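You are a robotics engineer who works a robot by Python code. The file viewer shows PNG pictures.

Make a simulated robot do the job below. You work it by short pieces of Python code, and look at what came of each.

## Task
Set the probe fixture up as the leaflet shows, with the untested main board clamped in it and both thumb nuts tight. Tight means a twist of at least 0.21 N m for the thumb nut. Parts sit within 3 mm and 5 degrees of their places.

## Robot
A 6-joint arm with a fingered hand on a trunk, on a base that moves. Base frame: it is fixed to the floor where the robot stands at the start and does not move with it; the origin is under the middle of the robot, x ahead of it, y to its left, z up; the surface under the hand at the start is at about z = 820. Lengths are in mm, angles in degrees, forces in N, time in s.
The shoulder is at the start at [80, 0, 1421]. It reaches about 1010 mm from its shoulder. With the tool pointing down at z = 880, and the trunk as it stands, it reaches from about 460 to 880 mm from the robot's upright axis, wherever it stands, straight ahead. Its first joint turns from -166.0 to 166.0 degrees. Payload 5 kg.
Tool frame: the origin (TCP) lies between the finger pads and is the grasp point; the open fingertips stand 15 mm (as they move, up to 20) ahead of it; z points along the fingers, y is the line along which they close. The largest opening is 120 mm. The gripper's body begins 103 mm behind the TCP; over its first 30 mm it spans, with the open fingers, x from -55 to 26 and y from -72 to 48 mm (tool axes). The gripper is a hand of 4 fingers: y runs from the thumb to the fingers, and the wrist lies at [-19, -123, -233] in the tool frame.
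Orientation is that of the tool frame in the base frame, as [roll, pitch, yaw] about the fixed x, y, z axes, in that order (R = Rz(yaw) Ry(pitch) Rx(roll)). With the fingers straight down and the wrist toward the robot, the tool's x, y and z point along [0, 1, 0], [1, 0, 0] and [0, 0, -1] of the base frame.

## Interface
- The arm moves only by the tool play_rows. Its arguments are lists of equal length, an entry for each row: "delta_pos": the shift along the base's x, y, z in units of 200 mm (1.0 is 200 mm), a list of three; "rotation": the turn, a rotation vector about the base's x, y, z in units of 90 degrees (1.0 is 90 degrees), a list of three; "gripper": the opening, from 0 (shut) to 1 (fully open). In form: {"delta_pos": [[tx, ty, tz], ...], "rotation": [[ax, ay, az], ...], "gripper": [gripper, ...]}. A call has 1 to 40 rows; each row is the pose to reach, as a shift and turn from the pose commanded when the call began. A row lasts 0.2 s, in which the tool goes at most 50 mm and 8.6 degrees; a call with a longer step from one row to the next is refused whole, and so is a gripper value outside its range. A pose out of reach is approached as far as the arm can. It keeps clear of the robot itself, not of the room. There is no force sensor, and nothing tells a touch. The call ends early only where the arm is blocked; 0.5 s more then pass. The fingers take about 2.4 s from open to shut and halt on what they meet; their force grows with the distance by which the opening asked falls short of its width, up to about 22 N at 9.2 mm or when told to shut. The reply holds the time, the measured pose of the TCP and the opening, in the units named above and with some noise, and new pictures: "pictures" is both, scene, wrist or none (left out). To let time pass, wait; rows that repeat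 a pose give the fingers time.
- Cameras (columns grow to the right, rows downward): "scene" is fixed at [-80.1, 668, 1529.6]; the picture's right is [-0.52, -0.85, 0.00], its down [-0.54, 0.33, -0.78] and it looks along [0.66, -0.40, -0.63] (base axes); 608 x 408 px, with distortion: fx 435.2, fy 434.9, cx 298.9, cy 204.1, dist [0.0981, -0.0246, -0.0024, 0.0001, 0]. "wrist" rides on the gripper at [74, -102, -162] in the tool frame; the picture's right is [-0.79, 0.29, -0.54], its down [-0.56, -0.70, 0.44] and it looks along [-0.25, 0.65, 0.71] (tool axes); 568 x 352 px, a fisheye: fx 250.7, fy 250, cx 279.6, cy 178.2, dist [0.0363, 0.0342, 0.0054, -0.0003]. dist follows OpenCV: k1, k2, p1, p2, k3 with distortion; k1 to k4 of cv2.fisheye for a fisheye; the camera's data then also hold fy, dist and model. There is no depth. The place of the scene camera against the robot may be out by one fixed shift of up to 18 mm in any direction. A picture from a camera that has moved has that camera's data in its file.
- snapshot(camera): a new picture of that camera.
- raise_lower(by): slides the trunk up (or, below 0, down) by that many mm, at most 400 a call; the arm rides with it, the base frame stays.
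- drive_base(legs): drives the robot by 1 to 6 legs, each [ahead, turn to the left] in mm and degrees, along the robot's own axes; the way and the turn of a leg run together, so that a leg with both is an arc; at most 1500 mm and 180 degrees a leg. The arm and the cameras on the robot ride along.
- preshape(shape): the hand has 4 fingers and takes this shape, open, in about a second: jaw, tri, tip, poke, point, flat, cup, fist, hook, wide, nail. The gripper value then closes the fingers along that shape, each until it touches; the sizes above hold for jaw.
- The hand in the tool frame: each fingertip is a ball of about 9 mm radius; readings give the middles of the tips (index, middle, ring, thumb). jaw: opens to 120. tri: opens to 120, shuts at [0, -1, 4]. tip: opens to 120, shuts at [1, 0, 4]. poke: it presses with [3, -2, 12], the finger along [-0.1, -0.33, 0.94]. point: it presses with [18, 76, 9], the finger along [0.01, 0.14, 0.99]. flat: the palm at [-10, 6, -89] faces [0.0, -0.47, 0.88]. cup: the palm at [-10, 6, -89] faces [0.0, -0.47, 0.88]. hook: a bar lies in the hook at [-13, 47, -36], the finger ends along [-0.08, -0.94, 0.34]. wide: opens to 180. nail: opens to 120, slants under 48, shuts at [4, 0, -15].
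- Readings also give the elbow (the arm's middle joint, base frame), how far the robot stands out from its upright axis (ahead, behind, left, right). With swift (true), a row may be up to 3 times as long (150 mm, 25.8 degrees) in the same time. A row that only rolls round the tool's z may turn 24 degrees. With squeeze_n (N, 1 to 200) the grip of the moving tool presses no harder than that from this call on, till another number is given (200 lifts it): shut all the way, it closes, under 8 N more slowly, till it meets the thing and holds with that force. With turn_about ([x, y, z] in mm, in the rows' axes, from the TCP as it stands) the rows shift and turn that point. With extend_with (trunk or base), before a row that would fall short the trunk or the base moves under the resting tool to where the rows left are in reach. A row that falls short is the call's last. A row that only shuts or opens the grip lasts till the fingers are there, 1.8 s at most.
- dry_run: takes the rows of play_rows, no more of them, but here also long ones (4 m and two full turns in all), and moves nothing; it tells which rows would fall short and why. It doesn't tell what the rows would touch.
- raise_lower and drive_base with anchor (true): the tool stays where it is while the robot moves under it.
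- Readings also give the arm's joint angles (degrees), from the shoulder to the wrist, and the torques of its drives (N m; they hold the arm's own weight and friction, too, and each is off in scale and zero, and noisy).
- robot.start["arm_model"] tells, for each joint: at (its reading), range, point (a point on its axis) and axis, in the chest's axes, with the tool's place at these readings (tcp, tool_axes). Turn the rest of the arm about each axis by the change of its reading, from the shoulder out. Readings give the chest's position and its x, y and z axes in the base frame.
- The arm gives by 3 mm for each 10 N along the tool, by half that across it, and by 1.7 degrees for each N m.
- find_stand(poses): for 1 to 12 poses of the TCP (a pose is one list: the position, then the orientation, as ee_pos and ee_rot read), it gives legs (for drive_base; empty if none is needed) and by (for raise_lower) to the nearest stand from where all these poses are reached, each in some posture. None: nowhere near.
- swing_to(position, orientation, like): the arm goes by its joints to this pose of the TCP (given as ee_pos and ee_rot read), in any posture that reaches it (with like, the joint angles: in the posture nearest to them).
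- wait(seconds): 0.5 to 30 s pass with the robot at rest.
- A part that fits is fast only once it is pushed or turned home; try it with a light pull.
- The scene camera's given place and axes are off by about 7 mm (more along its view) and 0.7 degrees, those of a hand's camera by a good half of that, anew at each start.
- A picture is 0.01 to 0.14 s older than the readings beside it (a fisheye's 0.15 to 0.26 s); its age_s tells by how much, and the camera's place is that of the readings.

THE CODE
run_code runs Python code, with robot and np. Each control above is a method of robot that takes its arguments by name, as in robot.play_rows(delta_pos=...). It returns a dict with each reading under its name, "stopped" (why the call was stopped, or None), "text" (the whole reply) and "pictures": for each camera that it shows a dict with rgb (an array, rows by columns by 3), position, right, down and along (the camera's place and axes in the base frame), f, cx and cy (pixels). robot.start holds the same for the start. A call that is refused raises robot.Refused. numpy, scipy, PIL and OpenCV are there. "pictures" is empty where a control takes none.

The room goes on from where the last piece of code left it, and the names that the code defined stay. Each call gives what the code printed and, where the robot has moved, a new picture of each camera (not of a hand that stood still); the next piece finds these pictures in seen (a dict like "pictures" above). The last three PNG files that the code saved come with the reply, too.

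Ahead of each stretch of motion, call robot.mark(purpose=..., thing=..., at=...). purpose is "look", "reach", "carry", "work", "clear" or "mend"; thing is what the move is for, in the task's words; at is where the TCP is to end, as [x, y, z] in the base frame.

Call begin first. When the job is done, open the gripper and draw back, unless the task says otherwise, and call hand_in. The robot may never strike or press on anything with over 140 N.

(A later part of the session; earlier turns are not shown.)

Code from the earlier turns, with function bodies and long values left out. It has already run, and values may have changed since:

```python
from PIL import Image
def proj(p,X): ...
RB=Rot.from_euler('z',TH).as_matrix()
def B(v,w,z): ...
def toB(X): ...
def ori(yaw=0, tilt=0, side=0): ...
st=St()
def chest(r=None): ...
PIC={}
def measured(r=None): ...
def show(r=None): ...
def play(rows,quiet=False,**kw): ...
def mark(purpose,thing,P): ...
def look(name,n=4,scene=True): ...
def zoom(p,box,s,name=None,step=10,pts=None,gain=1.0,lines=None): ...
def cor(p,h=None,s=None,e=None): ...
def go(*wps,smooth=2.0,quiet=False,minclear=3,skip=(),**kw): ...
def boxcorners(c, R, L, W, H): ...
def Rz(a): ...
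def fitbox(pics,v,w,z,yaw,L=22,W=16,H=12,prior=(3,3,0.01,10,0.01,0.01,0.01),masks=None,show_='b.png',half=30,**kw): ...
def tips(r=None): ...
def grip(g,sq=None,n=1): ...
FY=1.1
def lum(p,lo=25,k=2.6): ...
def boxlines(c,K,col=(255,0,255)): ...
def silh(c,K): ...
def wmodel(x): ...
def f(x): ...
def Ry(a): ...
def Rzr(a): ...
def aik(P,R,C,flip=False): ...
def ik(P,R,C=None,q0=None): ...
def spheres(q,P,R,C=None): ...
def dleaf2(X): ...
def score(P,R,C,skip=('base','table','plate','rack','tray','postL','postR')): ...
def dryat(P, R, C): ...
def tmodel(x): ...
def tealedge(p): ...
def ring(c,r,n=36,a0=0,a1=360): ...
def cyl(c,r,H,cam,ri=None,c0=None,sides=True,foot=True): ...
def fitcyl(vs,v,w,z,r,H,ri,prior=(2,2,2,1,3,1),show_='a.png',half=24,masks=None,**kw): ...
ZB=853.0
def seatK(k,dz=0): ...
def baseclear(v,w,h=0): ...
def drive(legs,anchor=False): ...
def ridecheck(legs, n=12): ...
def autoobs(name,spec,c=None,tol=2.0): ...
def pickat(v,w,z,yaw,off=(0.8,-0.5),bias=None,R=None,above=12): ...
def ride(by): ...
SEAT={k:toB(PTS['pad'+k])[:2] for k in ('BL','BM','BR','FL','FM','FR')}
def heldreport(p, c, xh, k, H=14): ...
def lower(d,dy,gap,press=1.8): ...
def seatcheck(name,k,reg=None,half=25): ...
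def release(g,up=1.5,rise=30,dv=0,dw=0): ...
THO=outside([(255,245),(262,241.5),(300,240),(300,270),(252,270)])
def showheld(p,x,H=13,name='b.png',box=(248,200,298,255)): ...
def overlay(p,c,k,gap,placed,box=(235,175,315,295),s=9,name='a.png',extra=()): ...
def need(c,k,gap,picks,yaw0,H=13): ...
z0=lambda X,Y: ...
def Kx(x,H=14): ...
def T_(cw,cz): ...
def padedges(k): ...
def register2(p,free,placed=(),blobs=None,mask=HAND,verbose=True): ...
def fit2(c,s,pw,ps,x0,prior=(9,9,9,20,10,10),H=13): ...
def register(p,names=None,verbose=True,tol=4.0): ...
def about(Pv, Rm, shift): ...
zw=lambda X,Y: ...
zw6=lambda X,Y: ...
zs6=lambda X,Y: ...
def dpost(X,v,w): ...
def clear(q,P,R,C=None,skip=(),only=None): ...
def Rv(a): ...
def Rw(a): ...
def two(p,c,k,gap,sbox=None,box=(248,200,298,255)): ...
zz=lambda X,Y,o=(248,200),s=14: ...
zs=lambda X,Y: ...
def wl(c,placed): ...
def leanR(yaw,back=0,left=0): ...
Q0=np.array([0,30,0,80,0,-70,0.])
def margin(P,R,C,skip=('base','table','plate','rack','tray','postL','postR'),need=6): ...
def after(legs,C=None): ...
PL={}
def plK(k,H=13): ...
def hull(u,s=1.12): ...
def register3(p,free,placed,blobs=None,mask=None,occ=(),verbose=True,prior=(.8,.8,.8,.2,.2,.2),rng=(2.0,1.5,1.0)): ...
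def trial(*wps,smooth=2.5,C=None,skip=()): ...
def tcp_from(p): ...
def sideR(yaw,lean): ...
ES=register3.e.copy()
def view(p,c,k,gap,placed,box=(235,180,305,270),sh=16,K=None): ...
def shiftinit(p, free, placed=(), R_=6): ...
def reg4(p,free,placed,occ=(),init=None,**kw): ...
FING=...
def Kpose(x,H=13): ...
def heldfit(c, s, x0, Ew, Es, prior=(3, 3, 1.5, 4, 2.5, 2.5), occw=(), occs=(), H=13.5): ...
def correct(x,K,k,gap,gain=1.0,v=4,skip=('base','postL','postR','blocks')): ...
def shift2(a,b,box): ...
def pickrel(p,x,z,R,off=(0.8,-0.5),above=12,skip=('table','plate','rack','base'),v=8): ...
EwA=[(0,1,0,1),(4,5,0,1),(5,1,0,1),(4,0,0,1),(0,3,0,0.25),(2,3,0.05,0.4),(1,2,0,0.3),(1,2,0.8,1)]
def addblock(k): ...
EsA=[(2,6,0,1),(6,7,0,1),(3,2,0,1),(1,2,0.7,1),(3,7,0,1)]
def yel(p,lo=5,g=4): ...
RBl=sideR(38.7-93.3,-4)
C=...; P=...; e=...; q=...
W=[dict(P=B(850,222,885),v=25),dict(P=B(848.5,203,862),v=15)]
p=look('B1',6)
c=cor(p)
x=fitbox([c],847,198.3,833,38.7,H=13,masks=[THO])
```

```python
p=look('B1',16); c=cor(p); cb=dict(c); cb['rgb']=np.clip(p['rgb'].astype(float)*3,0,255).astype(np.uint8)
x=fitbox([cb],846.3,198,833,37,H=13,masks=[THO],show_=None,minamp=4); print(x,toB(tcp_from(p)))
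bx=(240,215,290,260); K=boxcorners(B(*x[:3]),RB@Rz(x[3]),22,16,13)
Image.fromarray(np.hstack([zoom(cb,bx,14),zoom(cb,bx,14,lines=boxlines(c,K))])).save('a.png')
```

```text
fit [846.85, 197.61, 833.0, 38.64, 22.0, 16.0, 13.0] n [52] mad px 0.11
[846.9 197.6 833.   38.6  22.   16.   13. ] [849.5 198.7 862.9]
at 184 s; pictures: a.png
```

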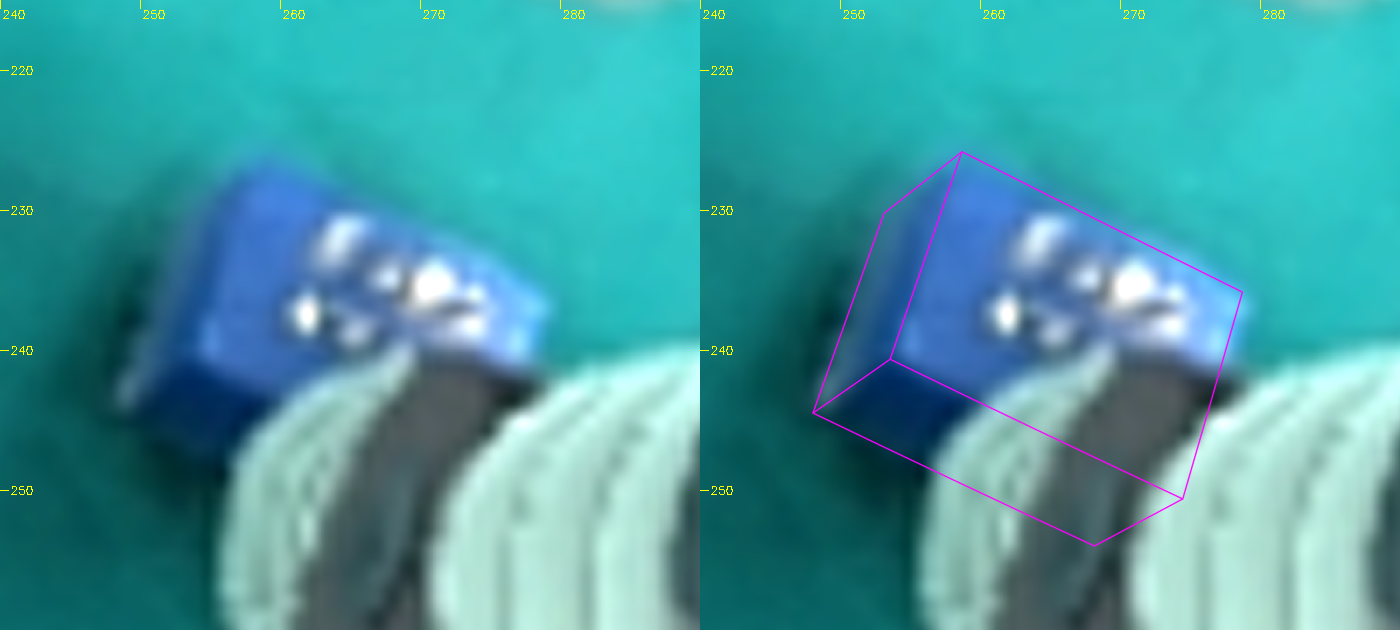

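```python
RBl=sideR(38.6-94,-4)
bias=pickrel(p,x,838.8,RBl,off=(1.2,-2.5))
if abs(measured()[0][2]-st.P[2])<2.8:
    grip(0,8); tips()
    p=look('B2',8); c=cor(p); PO=(measured(),tcp_from(p)); print(toB(PO[1]))
    cb=dict(c); cb['rgb']=np.clip(p['rgb'].astype(float)*2.5,0,255).astype(np.uint8)
    xh,Kh=heldfit(cb,None,[x[0],x[1],833.3,x[3],0,0],EwA,None,prior=(2,2,.7,4,2,2))
    bx=(245,200,295,250)
    Image.fromarray(np.hstack([zoom(cb,bx,14),zoom(cb,bx,14,lines=boxlines(c,Kpose(xh,13.5)))])).save('a.png')
```

```text
t 185.4 bench [846.5 199.4 838.6] err [0.2 0.2 0.4] [ 0.1 -0.2  0.2] w 31.0 q [14.6, 46.5, 0.0, 32.0, -36.9, -65.7, 83.4] stopped None
[1.06, 29.63, 0.37, 8.85, -1.4, 0.44, -0.1]
t 187.1 bench [846.1 199.3 838.5] err [-0.1  0.1  0.3] [ 0.1 -0.1  0.3] w 13.7 q [14.6, 46.4, 0.0, 32.1, -36.9, -65.8, 83.3] stopped None
tips [ 2.2 14.8  5.1] [  0.3 -15.1   2.5] mid [ 1.2 -0.1  3.8] gap 12.1 width 13.7
[846.  196.3 839.7]
fit [847.72, 197.42, 836.34, 40.93, -1.39, 0.53] n [53] mad px 0.14
bottom [847.8 197.1 822.3] top [847.7 197.4 836.3] yaw, tilts [40.9 -1.4  0.5]
at 187 s; pictures: scene, wrist, a.png
```

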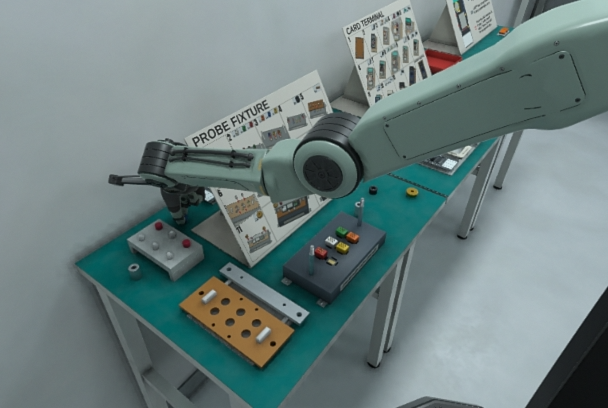

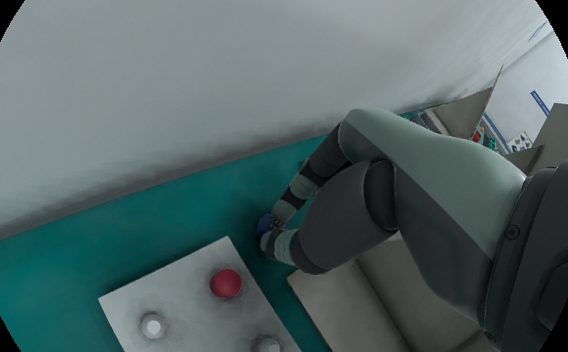

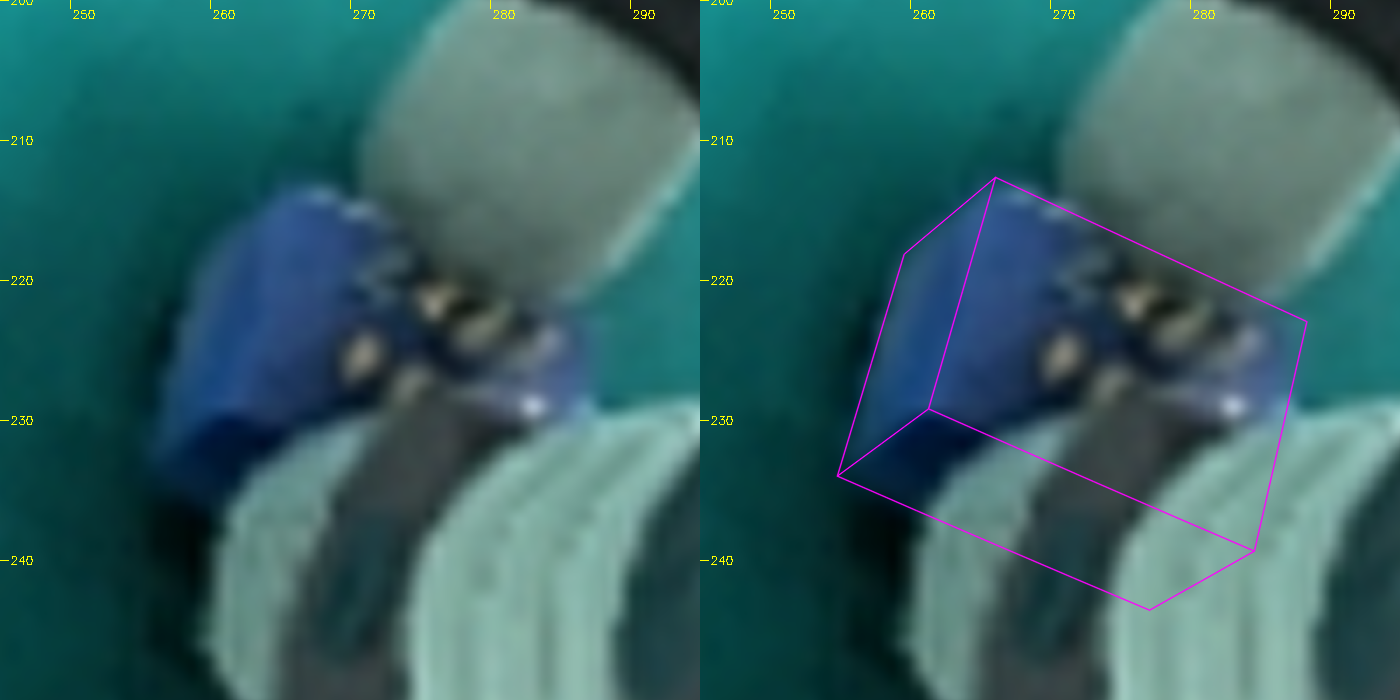

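```python
RF=Rw(-1.5)@Rz(FY-40.5)@st.R; off=np.array([2.7,0,19.6]); print('yaw',np.degrees(np.arctan2(*toB(RF[:,1])[[1,0]])),toB(RF[:,2])*10)
PF=B(*SEAT['FL'],ZB)-RF@off+B(0,1.2,0); print(toB(PF))
mark('carry','blue block',PF)
go(dict(P=st.P+B(0.5,2,26),v=15),dict(P=B(850,222,893),v=20),dict(P=B(852,262,912),v=30),smooth=1.6,minclear=6,skip=('table',))
ride(100); tips()
W=[dict(P=B(790,325,1003)),dict(P=B(680,325,985),R=Rz(30)@RF),dict(P=B(585,170,950),R=Rz(12)@RF),dict(P=B(520,88,922),R=RF),dict(P=PF+B(0,-14,40),v=25),dict(P=PF+[0,0,13],v=12)]
trial(*W)
```

```text
yaw -94.79836284124013 [  1.   -0.1 -10. ]
[471.3 111.3 872.3]
rows 7 ik err 0 joint margin 30.7 max dq 4.2 q end [  9.3  49.3   0.   38.9 -35.8 -76.8  82. ] 
  near: {'leaf': (8.6, 38, 1), 'rack': (13.9, 21, 0), 'pin4': (17.7, 19, 4)}
t 188.9 bench [852.3 259.4 913.4] err [ 0.3 -2.6  1.4] [-0.1 -0.1  0.1] w 14.2 q [9.5, 48.9, 0.0, 39.8, -35.8, -77.0, 81.3] stopped None
t 190.6 bench [ 853.2  260.  1012.8] err [ 1.2 -2.   0.8] [ 0.1 -0.1  0.4] w 14.2 q [9.6, 49.1, 0.0, 39.4, -35.7, -76.7, 81.4] stopped None
chest z 1528.9
tips [ 2.2 14.8  5.1] [  0.3 -15.1   2.5] mid [ 1.2 -0.1  3.8] gap 12.1 width 14.2
rows 19 ik err 0 joint margin 6.9 max dq 8.0 q end [   7.8   -5.5    0.   101.3  -36.5 -106.2  111.3] 
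  near: {'postL': (4.9, 23, 18), 'base': (16.7, 20, 18), 'BL': (16.0, 19, 18), 'BLp': (19.7, 19, 18), 'BM': (22.4, 20, 18), 'BMp': (26.9, 20, 17), 'FM': (12.9, 20, 18), 'FMp': (14.0, 20, 17)}
  q2 min -5.8 q6 min -108.1 q4 min 41.0
at 191 s; pictures: scene, wrist
```

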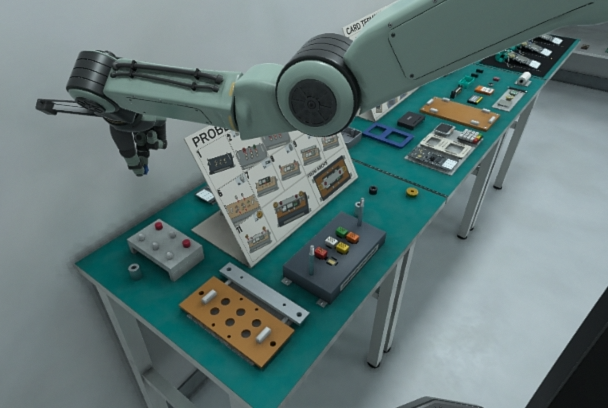

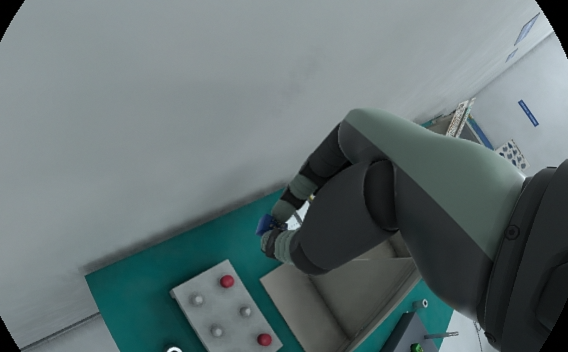

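```python
look('B3',8)
go(*W,smooth=2.5,quiet=True); show(); tips()
def bright(p,g=2.0): q=dict(p); q['rgb']=np.clip(p['rgb'].astype(float)*g,0,255).astype(np.uint8); return q
p=look('B4',10); c=reg4(p,['FL'],['BL','BM','BR'],occ=[FING],init=['FL']); s=cor(p['scene'],e=ES)
view(p,c,'FL',13,['BL','BM','BR','FR','FM'],box=(215,175,315,275))
```

```text
t 194.9 bench [471.8 110.  885.6] err [ 0.5 -1.3  0.3] [ 0.1 -0.2  0.1] w 14.1 q [8.2, -5.5, 0.0, 101.4, -36.5, -106.0, 110.8] stopped None
tips [ 2.2 15.5  4. ] [  1.8 -14.4   3.1] mid [2.  0.5 3.5] gap 11.9 width 14.1
shift (np.float64(1.0), np.float64(-2.0)) [-0.2  0.7 -0.4  0.3  0.1 -0.1]
fit [-0.13, 0.48, 0.12, -0.05, -0.05, -0.01] n [131] mad px 0.09
wrist corners [[301, 391], [335, 276], [493, 347], [467, 462], [256, 428], [290, 318], [442, 385], [415, 495]]
scene corners [[211, 236], [304, 142], [492, 242], [399, 337], [205, 336], [298, 242], [484, 342], [392, 438]]
at 195 s; pictures: scene, wrist, a.png, b.png
```

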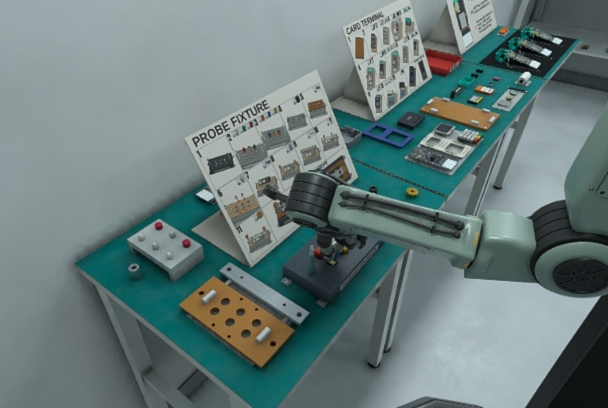

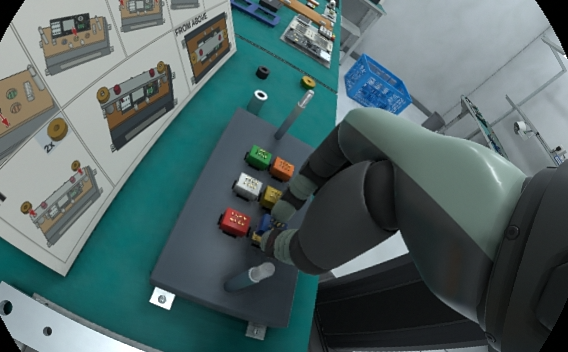

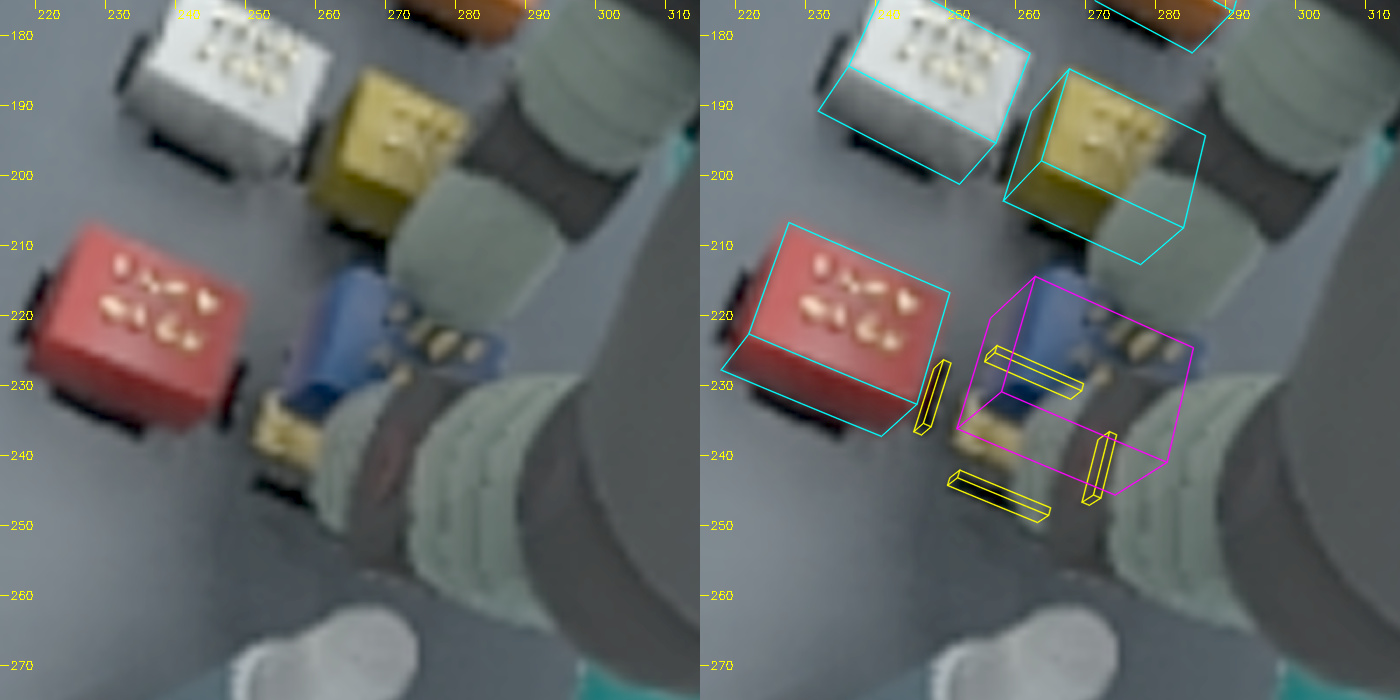

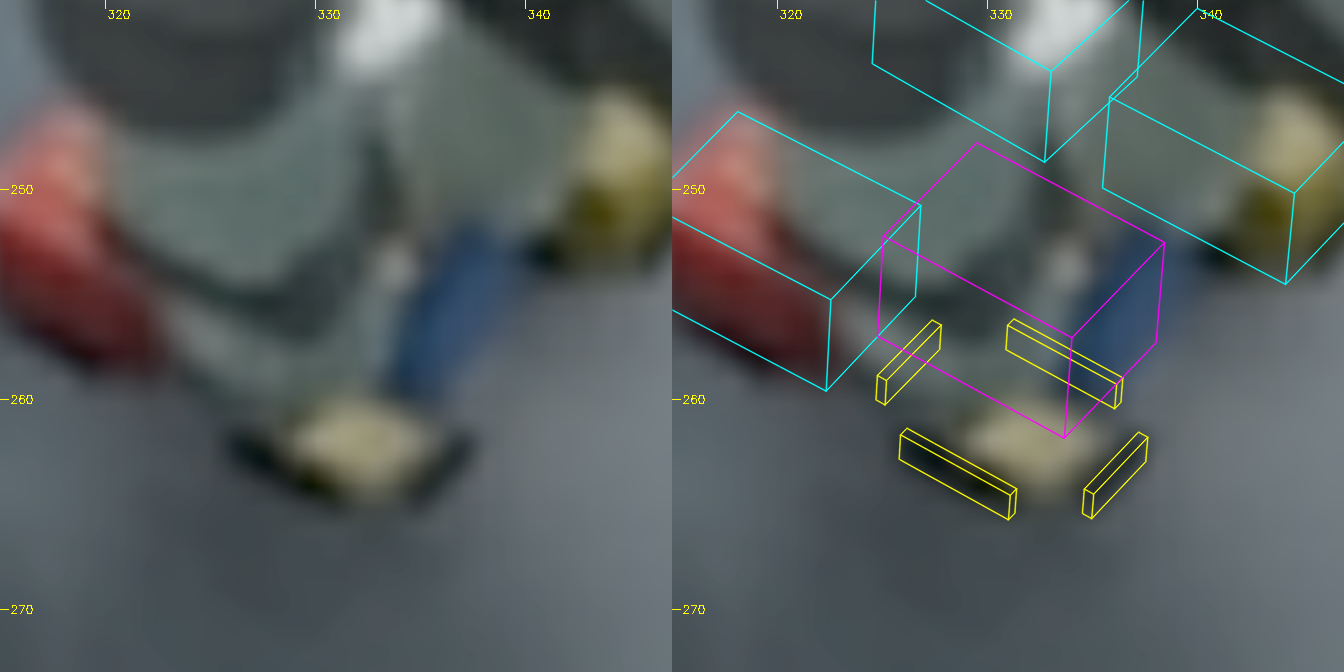

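```python
x,K=heldfit(bright(c),bright(s),[475,107.5,ZB+29,-2,-2,0],EwA,EsA,prior=(3,3,1.5,4,3,3))
bx=(245,205,295,250)
Image.fromarray(np.hstack([zoom(lum(p,10,3),bx,14),zoom(lum(p,10,3),bx,14,lines=boxlines(c,Kpose(x,13.5)))])).save('c.png')
view(p,c,'FL',13,['BL','BM','BR','FR','FM'],box=(245,205,295,255),K=Kpose(x,13.5))
```

```text
fit [474.5, 108.1, 880.73, -1.1, -0.96, -2.2] n [53, 35] mad px 0.16
bottom [475.  107.9 866.7] top [474.5 108.1 880.7] yaw, tilts [-1.1 -1.  -2.2]
wrist corners [[214, 334], [291, 108], [596, 266], [534, 492], [120, 400], [197, 183], [490, 333], [427, 549]]
scene corners [[232, 221], [331, 129], [513, 239], [416, 334], [224, 314], [322, 222], [502, 332], [405, 427]]
at 195 s; pictures: c.png, a.png, b.png
```

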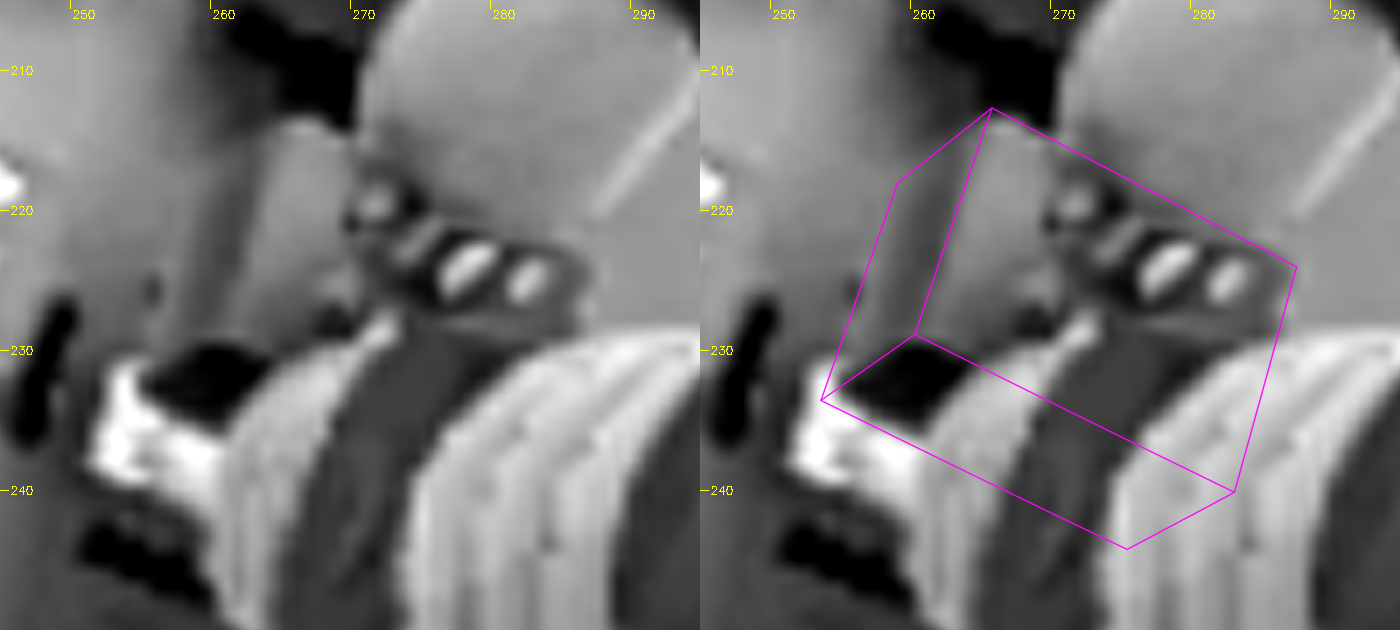

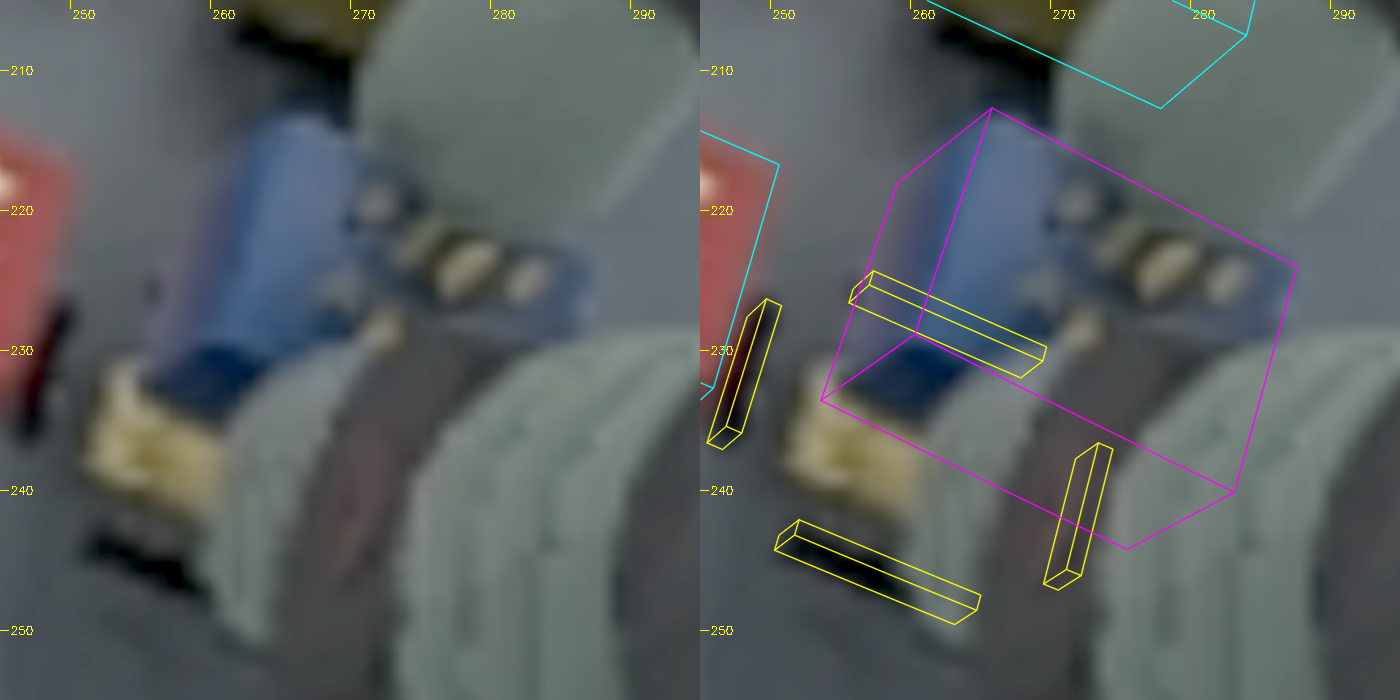

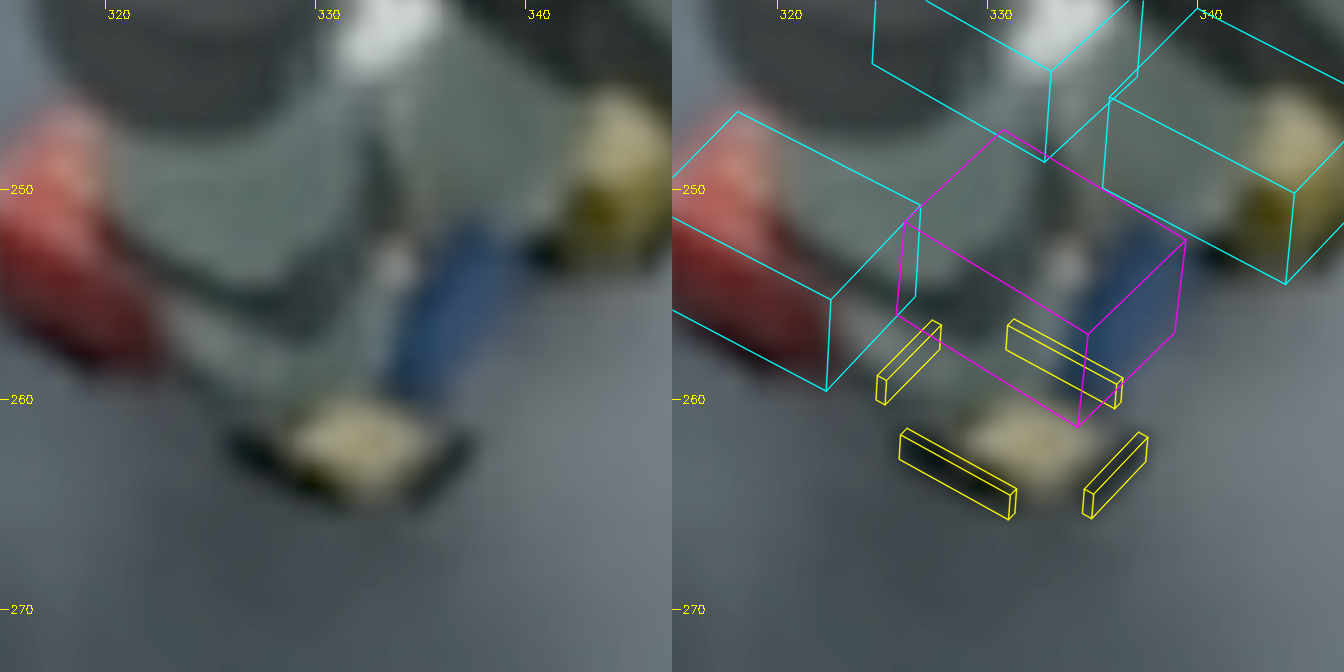

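```python
correct(x,K,'FL',5.5,skip=('base','postR')); tips()
p=look('B5',10); c=reg4(p,['FL'],['BL','BM','BR'],occ=[FING],init=['FL']) if False else register3(p,[],['BL','BM','BR'],occ=[FING],prior=(1.2,1.2,1.2,.25,.25,.25),rng=(3,2,1.5,1)); s=cor(p['scene'],e=ES)
x,K=heldfit(bright(c),bright(s),[*SEAT['FL'],ZB+19.5,1.1,-1,-2],EwA,EsA,prior=(3,3,1.5,4,3,3))
view(p,c,'FL',5.5,['BL','BM','BR','FR','FM'],box=(237,195,295,255))
Image.fromarray(np.hstack([zoom(lum(p,10,3),bx,14),zoom(lum(p,10,3),bx,14,lines=boxlines(c,seatK('FL',5.5)))])).save('c.png')
```

```text
shift [ 0.8  1.9 -8.2] turn 2.2
t 196.0 bench [472.1 111.  878.2] err [ 0.2 -2.   1.2] [ 0.1 -0.2 -0.3] w 14.1 q [8.0, -5.8, 0.0, 100.4, -36.5, -104.0, 110.3] stopped None
tips [ 2.2 15.5  4. ] [  1.8 -14.4   3.1] mid [2.  0.5 3.5] gap 11.9 width 14.1
fit [-0.08, 1.3, -1.0, 0.05, -0.08, -0.24] n [114] mad px 0.12
fit [475.01, 109.21, 871.83, 0.65, -2.25, -1.87] n [51, 38] mad px 0.17
bottom [475.5 108.7 857.8] top [475.  109.2 871.8] yaw, tilts [ 0.7 -2.3 -1.9]
wrist corners [[271, 406], [333, 213], [600, 343], [550, 535], [193, 471], [255, 286], [511, 408], [460, 592]]
scene corners [[208, 268], [301, 175], [488, 275], [395, 370], [202, 368], [294, 274], [479, 374], [388, 470]]
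at 196 s; pictures: scene, wrist, a.png, b.png, c.png
```

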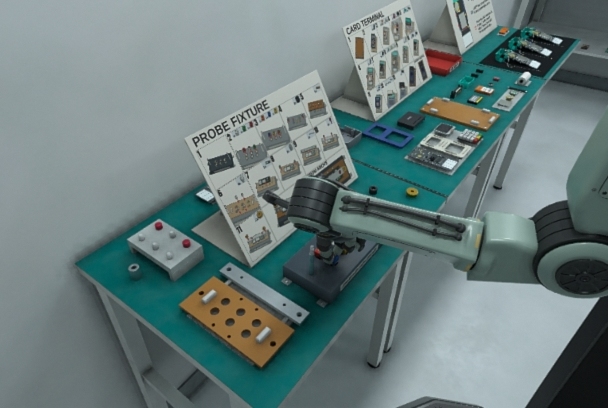

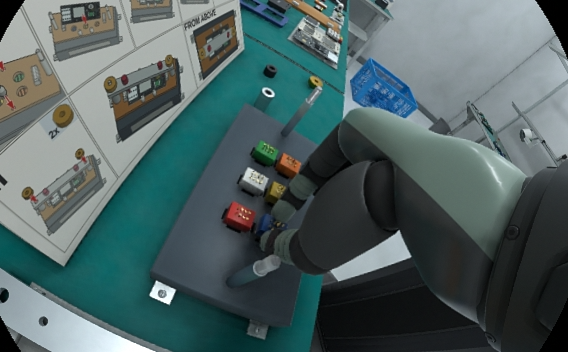

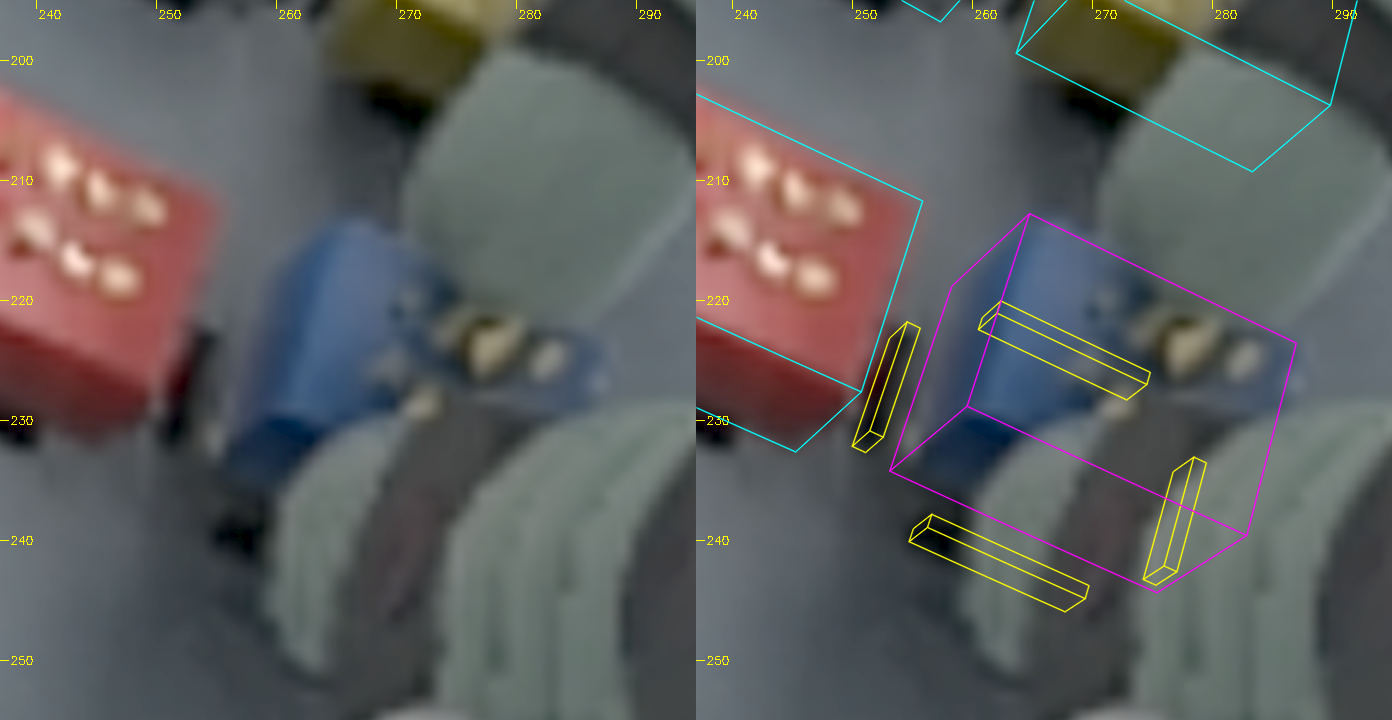

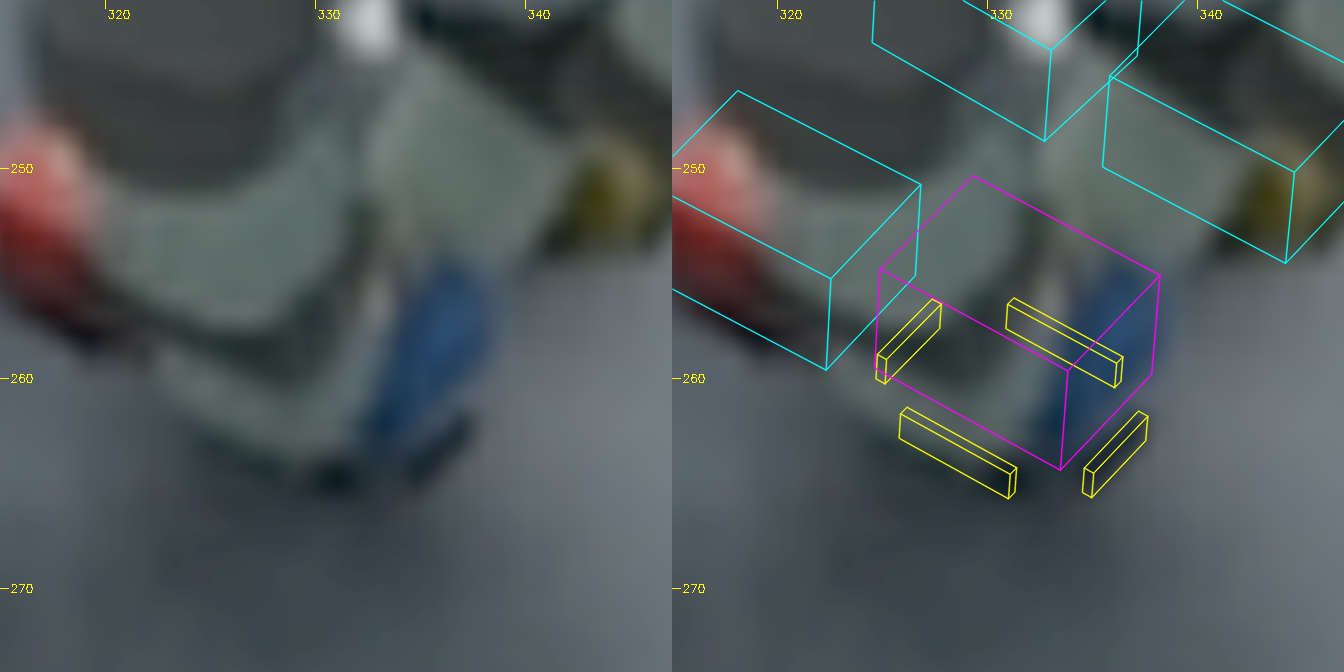

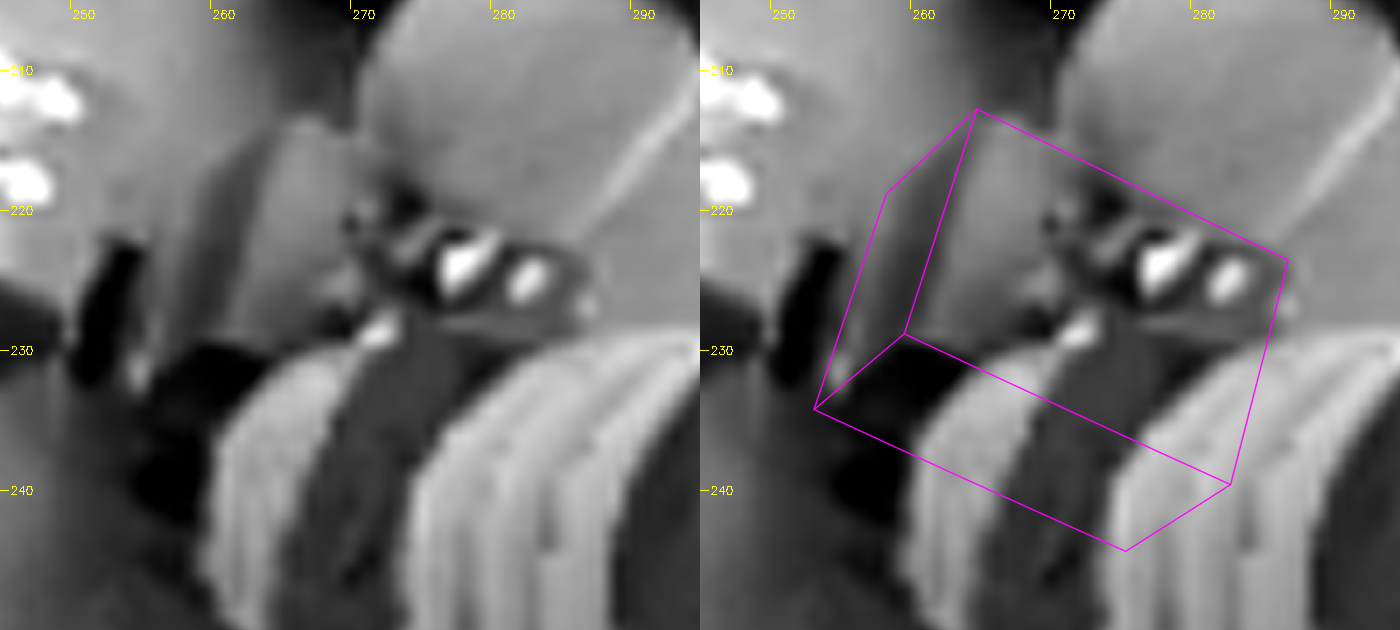

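```python
P0=st.P.copy()
go(dict(P=P0+B(0.4,0.6,0),n=0.8),dict(P=P0+B(0.4,0.6,-4.8),v=2.5),smooth=1.0,skip=('base','postR'),quiet=True,minclear=0); show(); tips(); print(st.r['joint torques'])
p=look('B6',10); c=register3(p,[],['BL','BM','BR'],occ=[FING],prior=(1.2,1.2,1.2,.25,.25,.25),rng=(3,2,1.5,1)); s=cor(p['scene'],e=ES)
view(p,c,'FL',0,['BL','BM','BR','FR','FM'],box=(237,180,295,245))
Image.fromarray(np.hstack([zoom(lum(PIC['B5'],10,3),bx,14),zoom(lum(p,10,3),bx,14,lines=boxlines(c,seatK('FL',0)))])).save('c.png')
print('scene hand',shift2(PIC['B5']['scene'],p['scene'],(320,238,333,257)))
```

```text
t 197.2 bench [472.1 111.4 872.5] err [-0.3 -2.2  0.3] [ 0.1 -0.2 -0.3] w 14.3 q [7.9, -5.8, 0.0, 99.5, -36.4, -103.4, 110.9] stopped None
tips [ 2.2 15.5  4. ] [  1.8 -14.4   3.1] mid [2.  0.5 3.5] gap 11.9 width 14.3
[1.27, 7.76, 0.52, 7.72, -1.16, -0.3, -0.16]
fit [-0.46, 0.56, -1.98, 0.05, -0.05, -0.03] n [115] mad px 0.12
wrist corners [[272, 585], [335, 392], [602, 522], [553, 715], [195, 650], [257, 466], [514, 587], [463, 772]]
scene corners [[205, 287], [298, 193], [484, 293], [392, 389], [200, 385], [292, 291], [476, 391], [385, 487]]
scene hand [-0.1  1.9]
at 197 s; pictures: scene, wrist, a.png, b.png, c.png
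```

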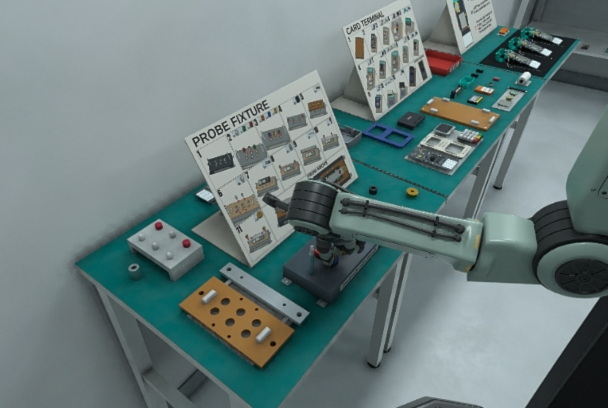

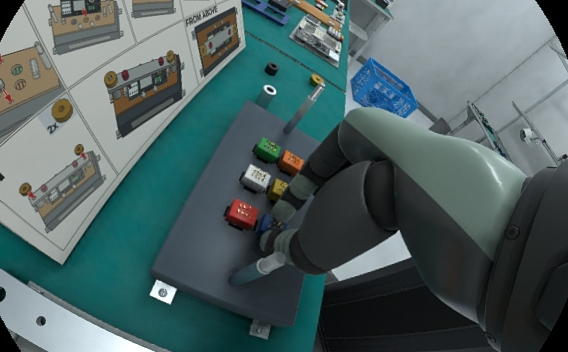

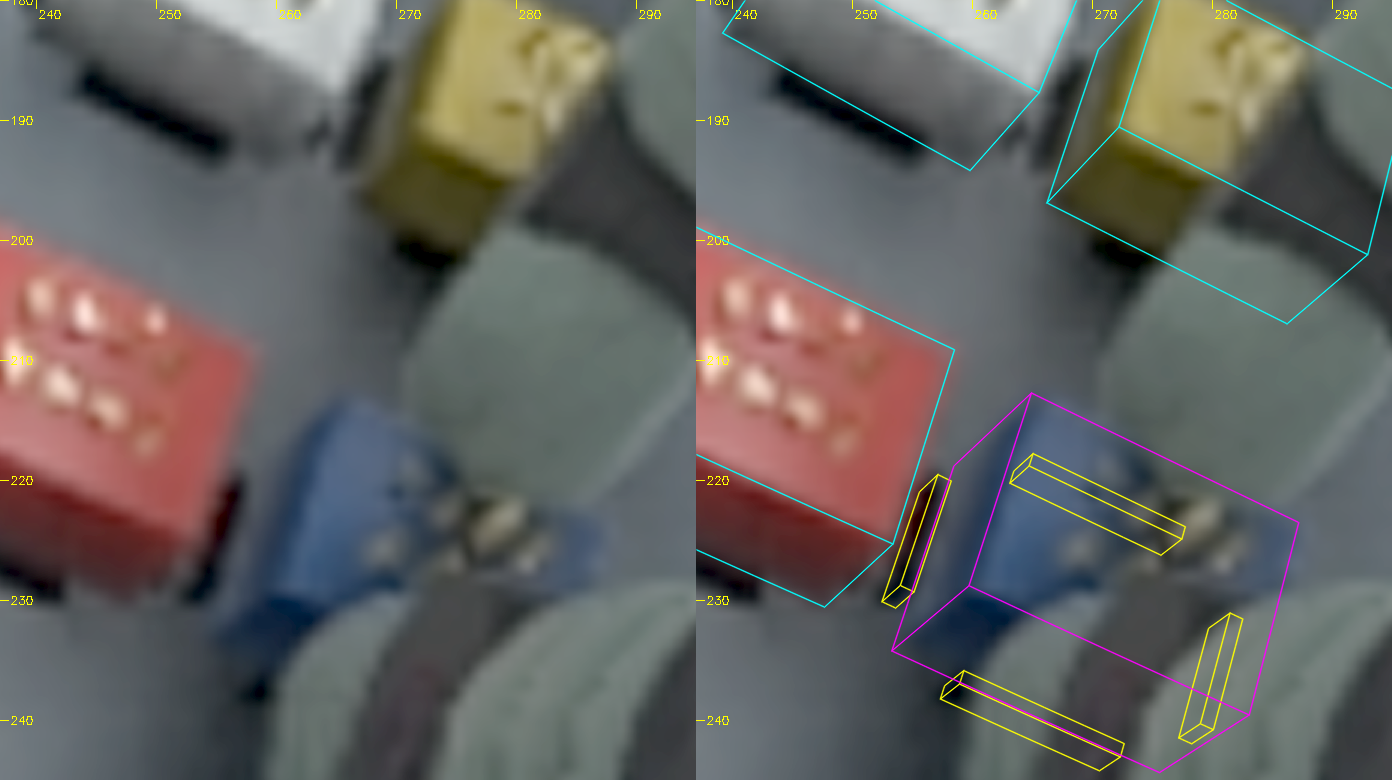

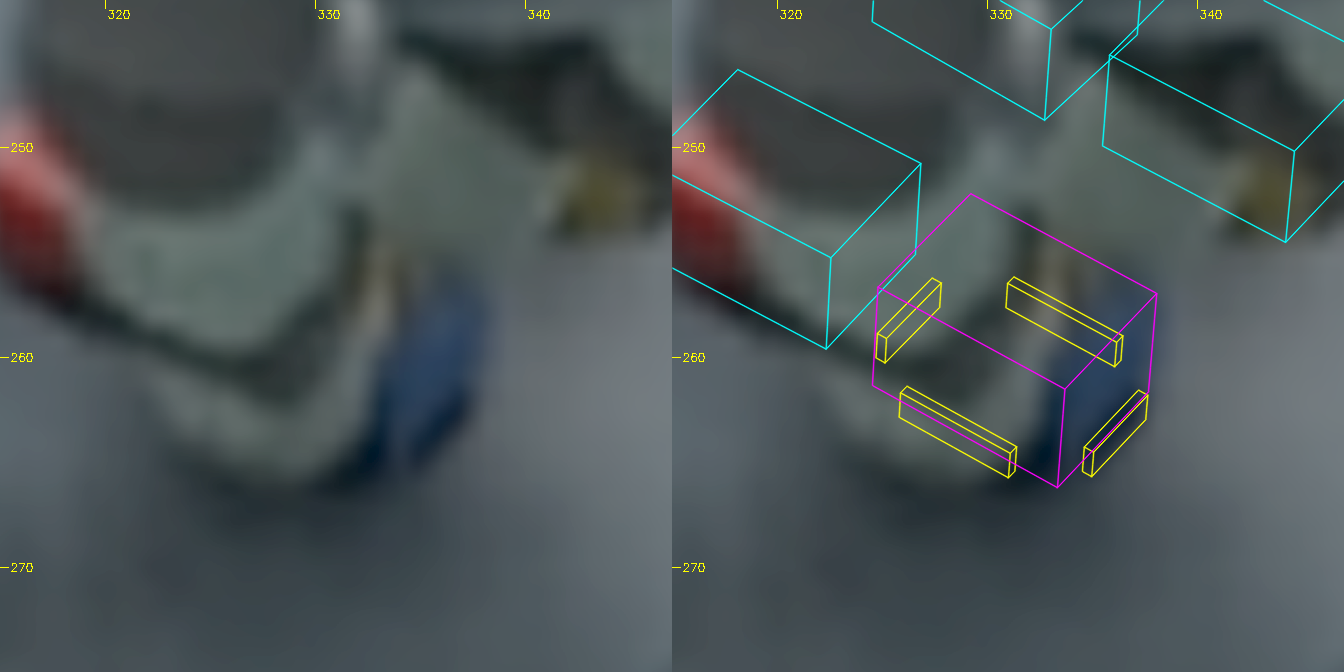

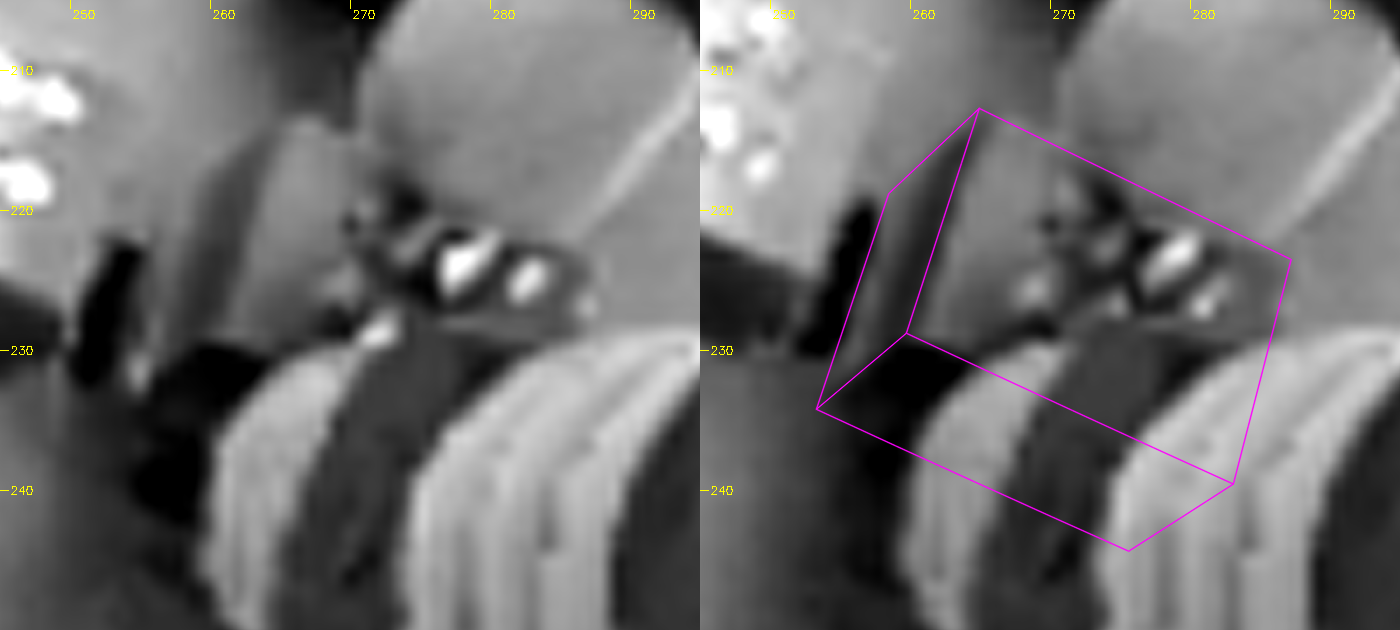

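```python
mark('clear','blue block',st.P+B(0,-10,40))
P0=st.P.copy(); R0=st.R.copy()
play([(P0+B(0,0.3,0.5),R0,0.16)],quiet=True)
go(dict(P=P0+B(0,0.5,10),v=5),dict(P=P0+B(0,0,26),v=10),dict(P=P0+B(0,-12,40),g=0.22,v=12),smooth=1.2,skip=('base',),quiet=True,minclear=-4); show()
p=look('B7',8); c=register3(p,[],['BL','BM','BR'],prior=(1.2,1.2,1.2,.25,.25,.25),rng=(3,2,1.5,1)); s=cor(p['scene'],e=ES)
x=fitbox([bright(c,1.5),bright(s,1.5)],*SEAT['FL'],ZB+14,FY,H=13,prior=(3,3,2,10,.01,.01,.01),masks=[THO,None],show_=None)
u=proj(c,seatK('FL')).mean(0).round().astype(int)
view(p,c,'FL',0,['BL','BM','BR','FR','FM'],box=(u[0]-50,u[1]-80,u[0]+50,u[1]+25),sh=22)
```

```text
t 199.7 bench [471.4  98.8 913.9] err [-1.  -2.8  1.7] [ 0.2 -0.1 -0.3] w 28.2 q [9.9, -6.3, 0.0, 106.8, -37.6, -107.5, 105.1] stopped None
fit [0.33, 0.55, -2.58, 0.08, -0.1, -0.12] n [113] mad px 0.13
fit [475.44, 109.21, 865.99, 0.64, 22.0, 16.0, 13.0] n [55, 86] mad px 0.18
wrist corners [[275, 566], [312, 462], [454, 526], [423, 630], [242, 591], [278, 491], [415, 552], [384, 652]]
scene corners [[237, 295], [303, 228], [436, 299], [370, 368], [233, 365], [298, 298], [430, 370], [365, 438]]
at 200 s; pictures: scene, wrist, a.png, b.png
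```

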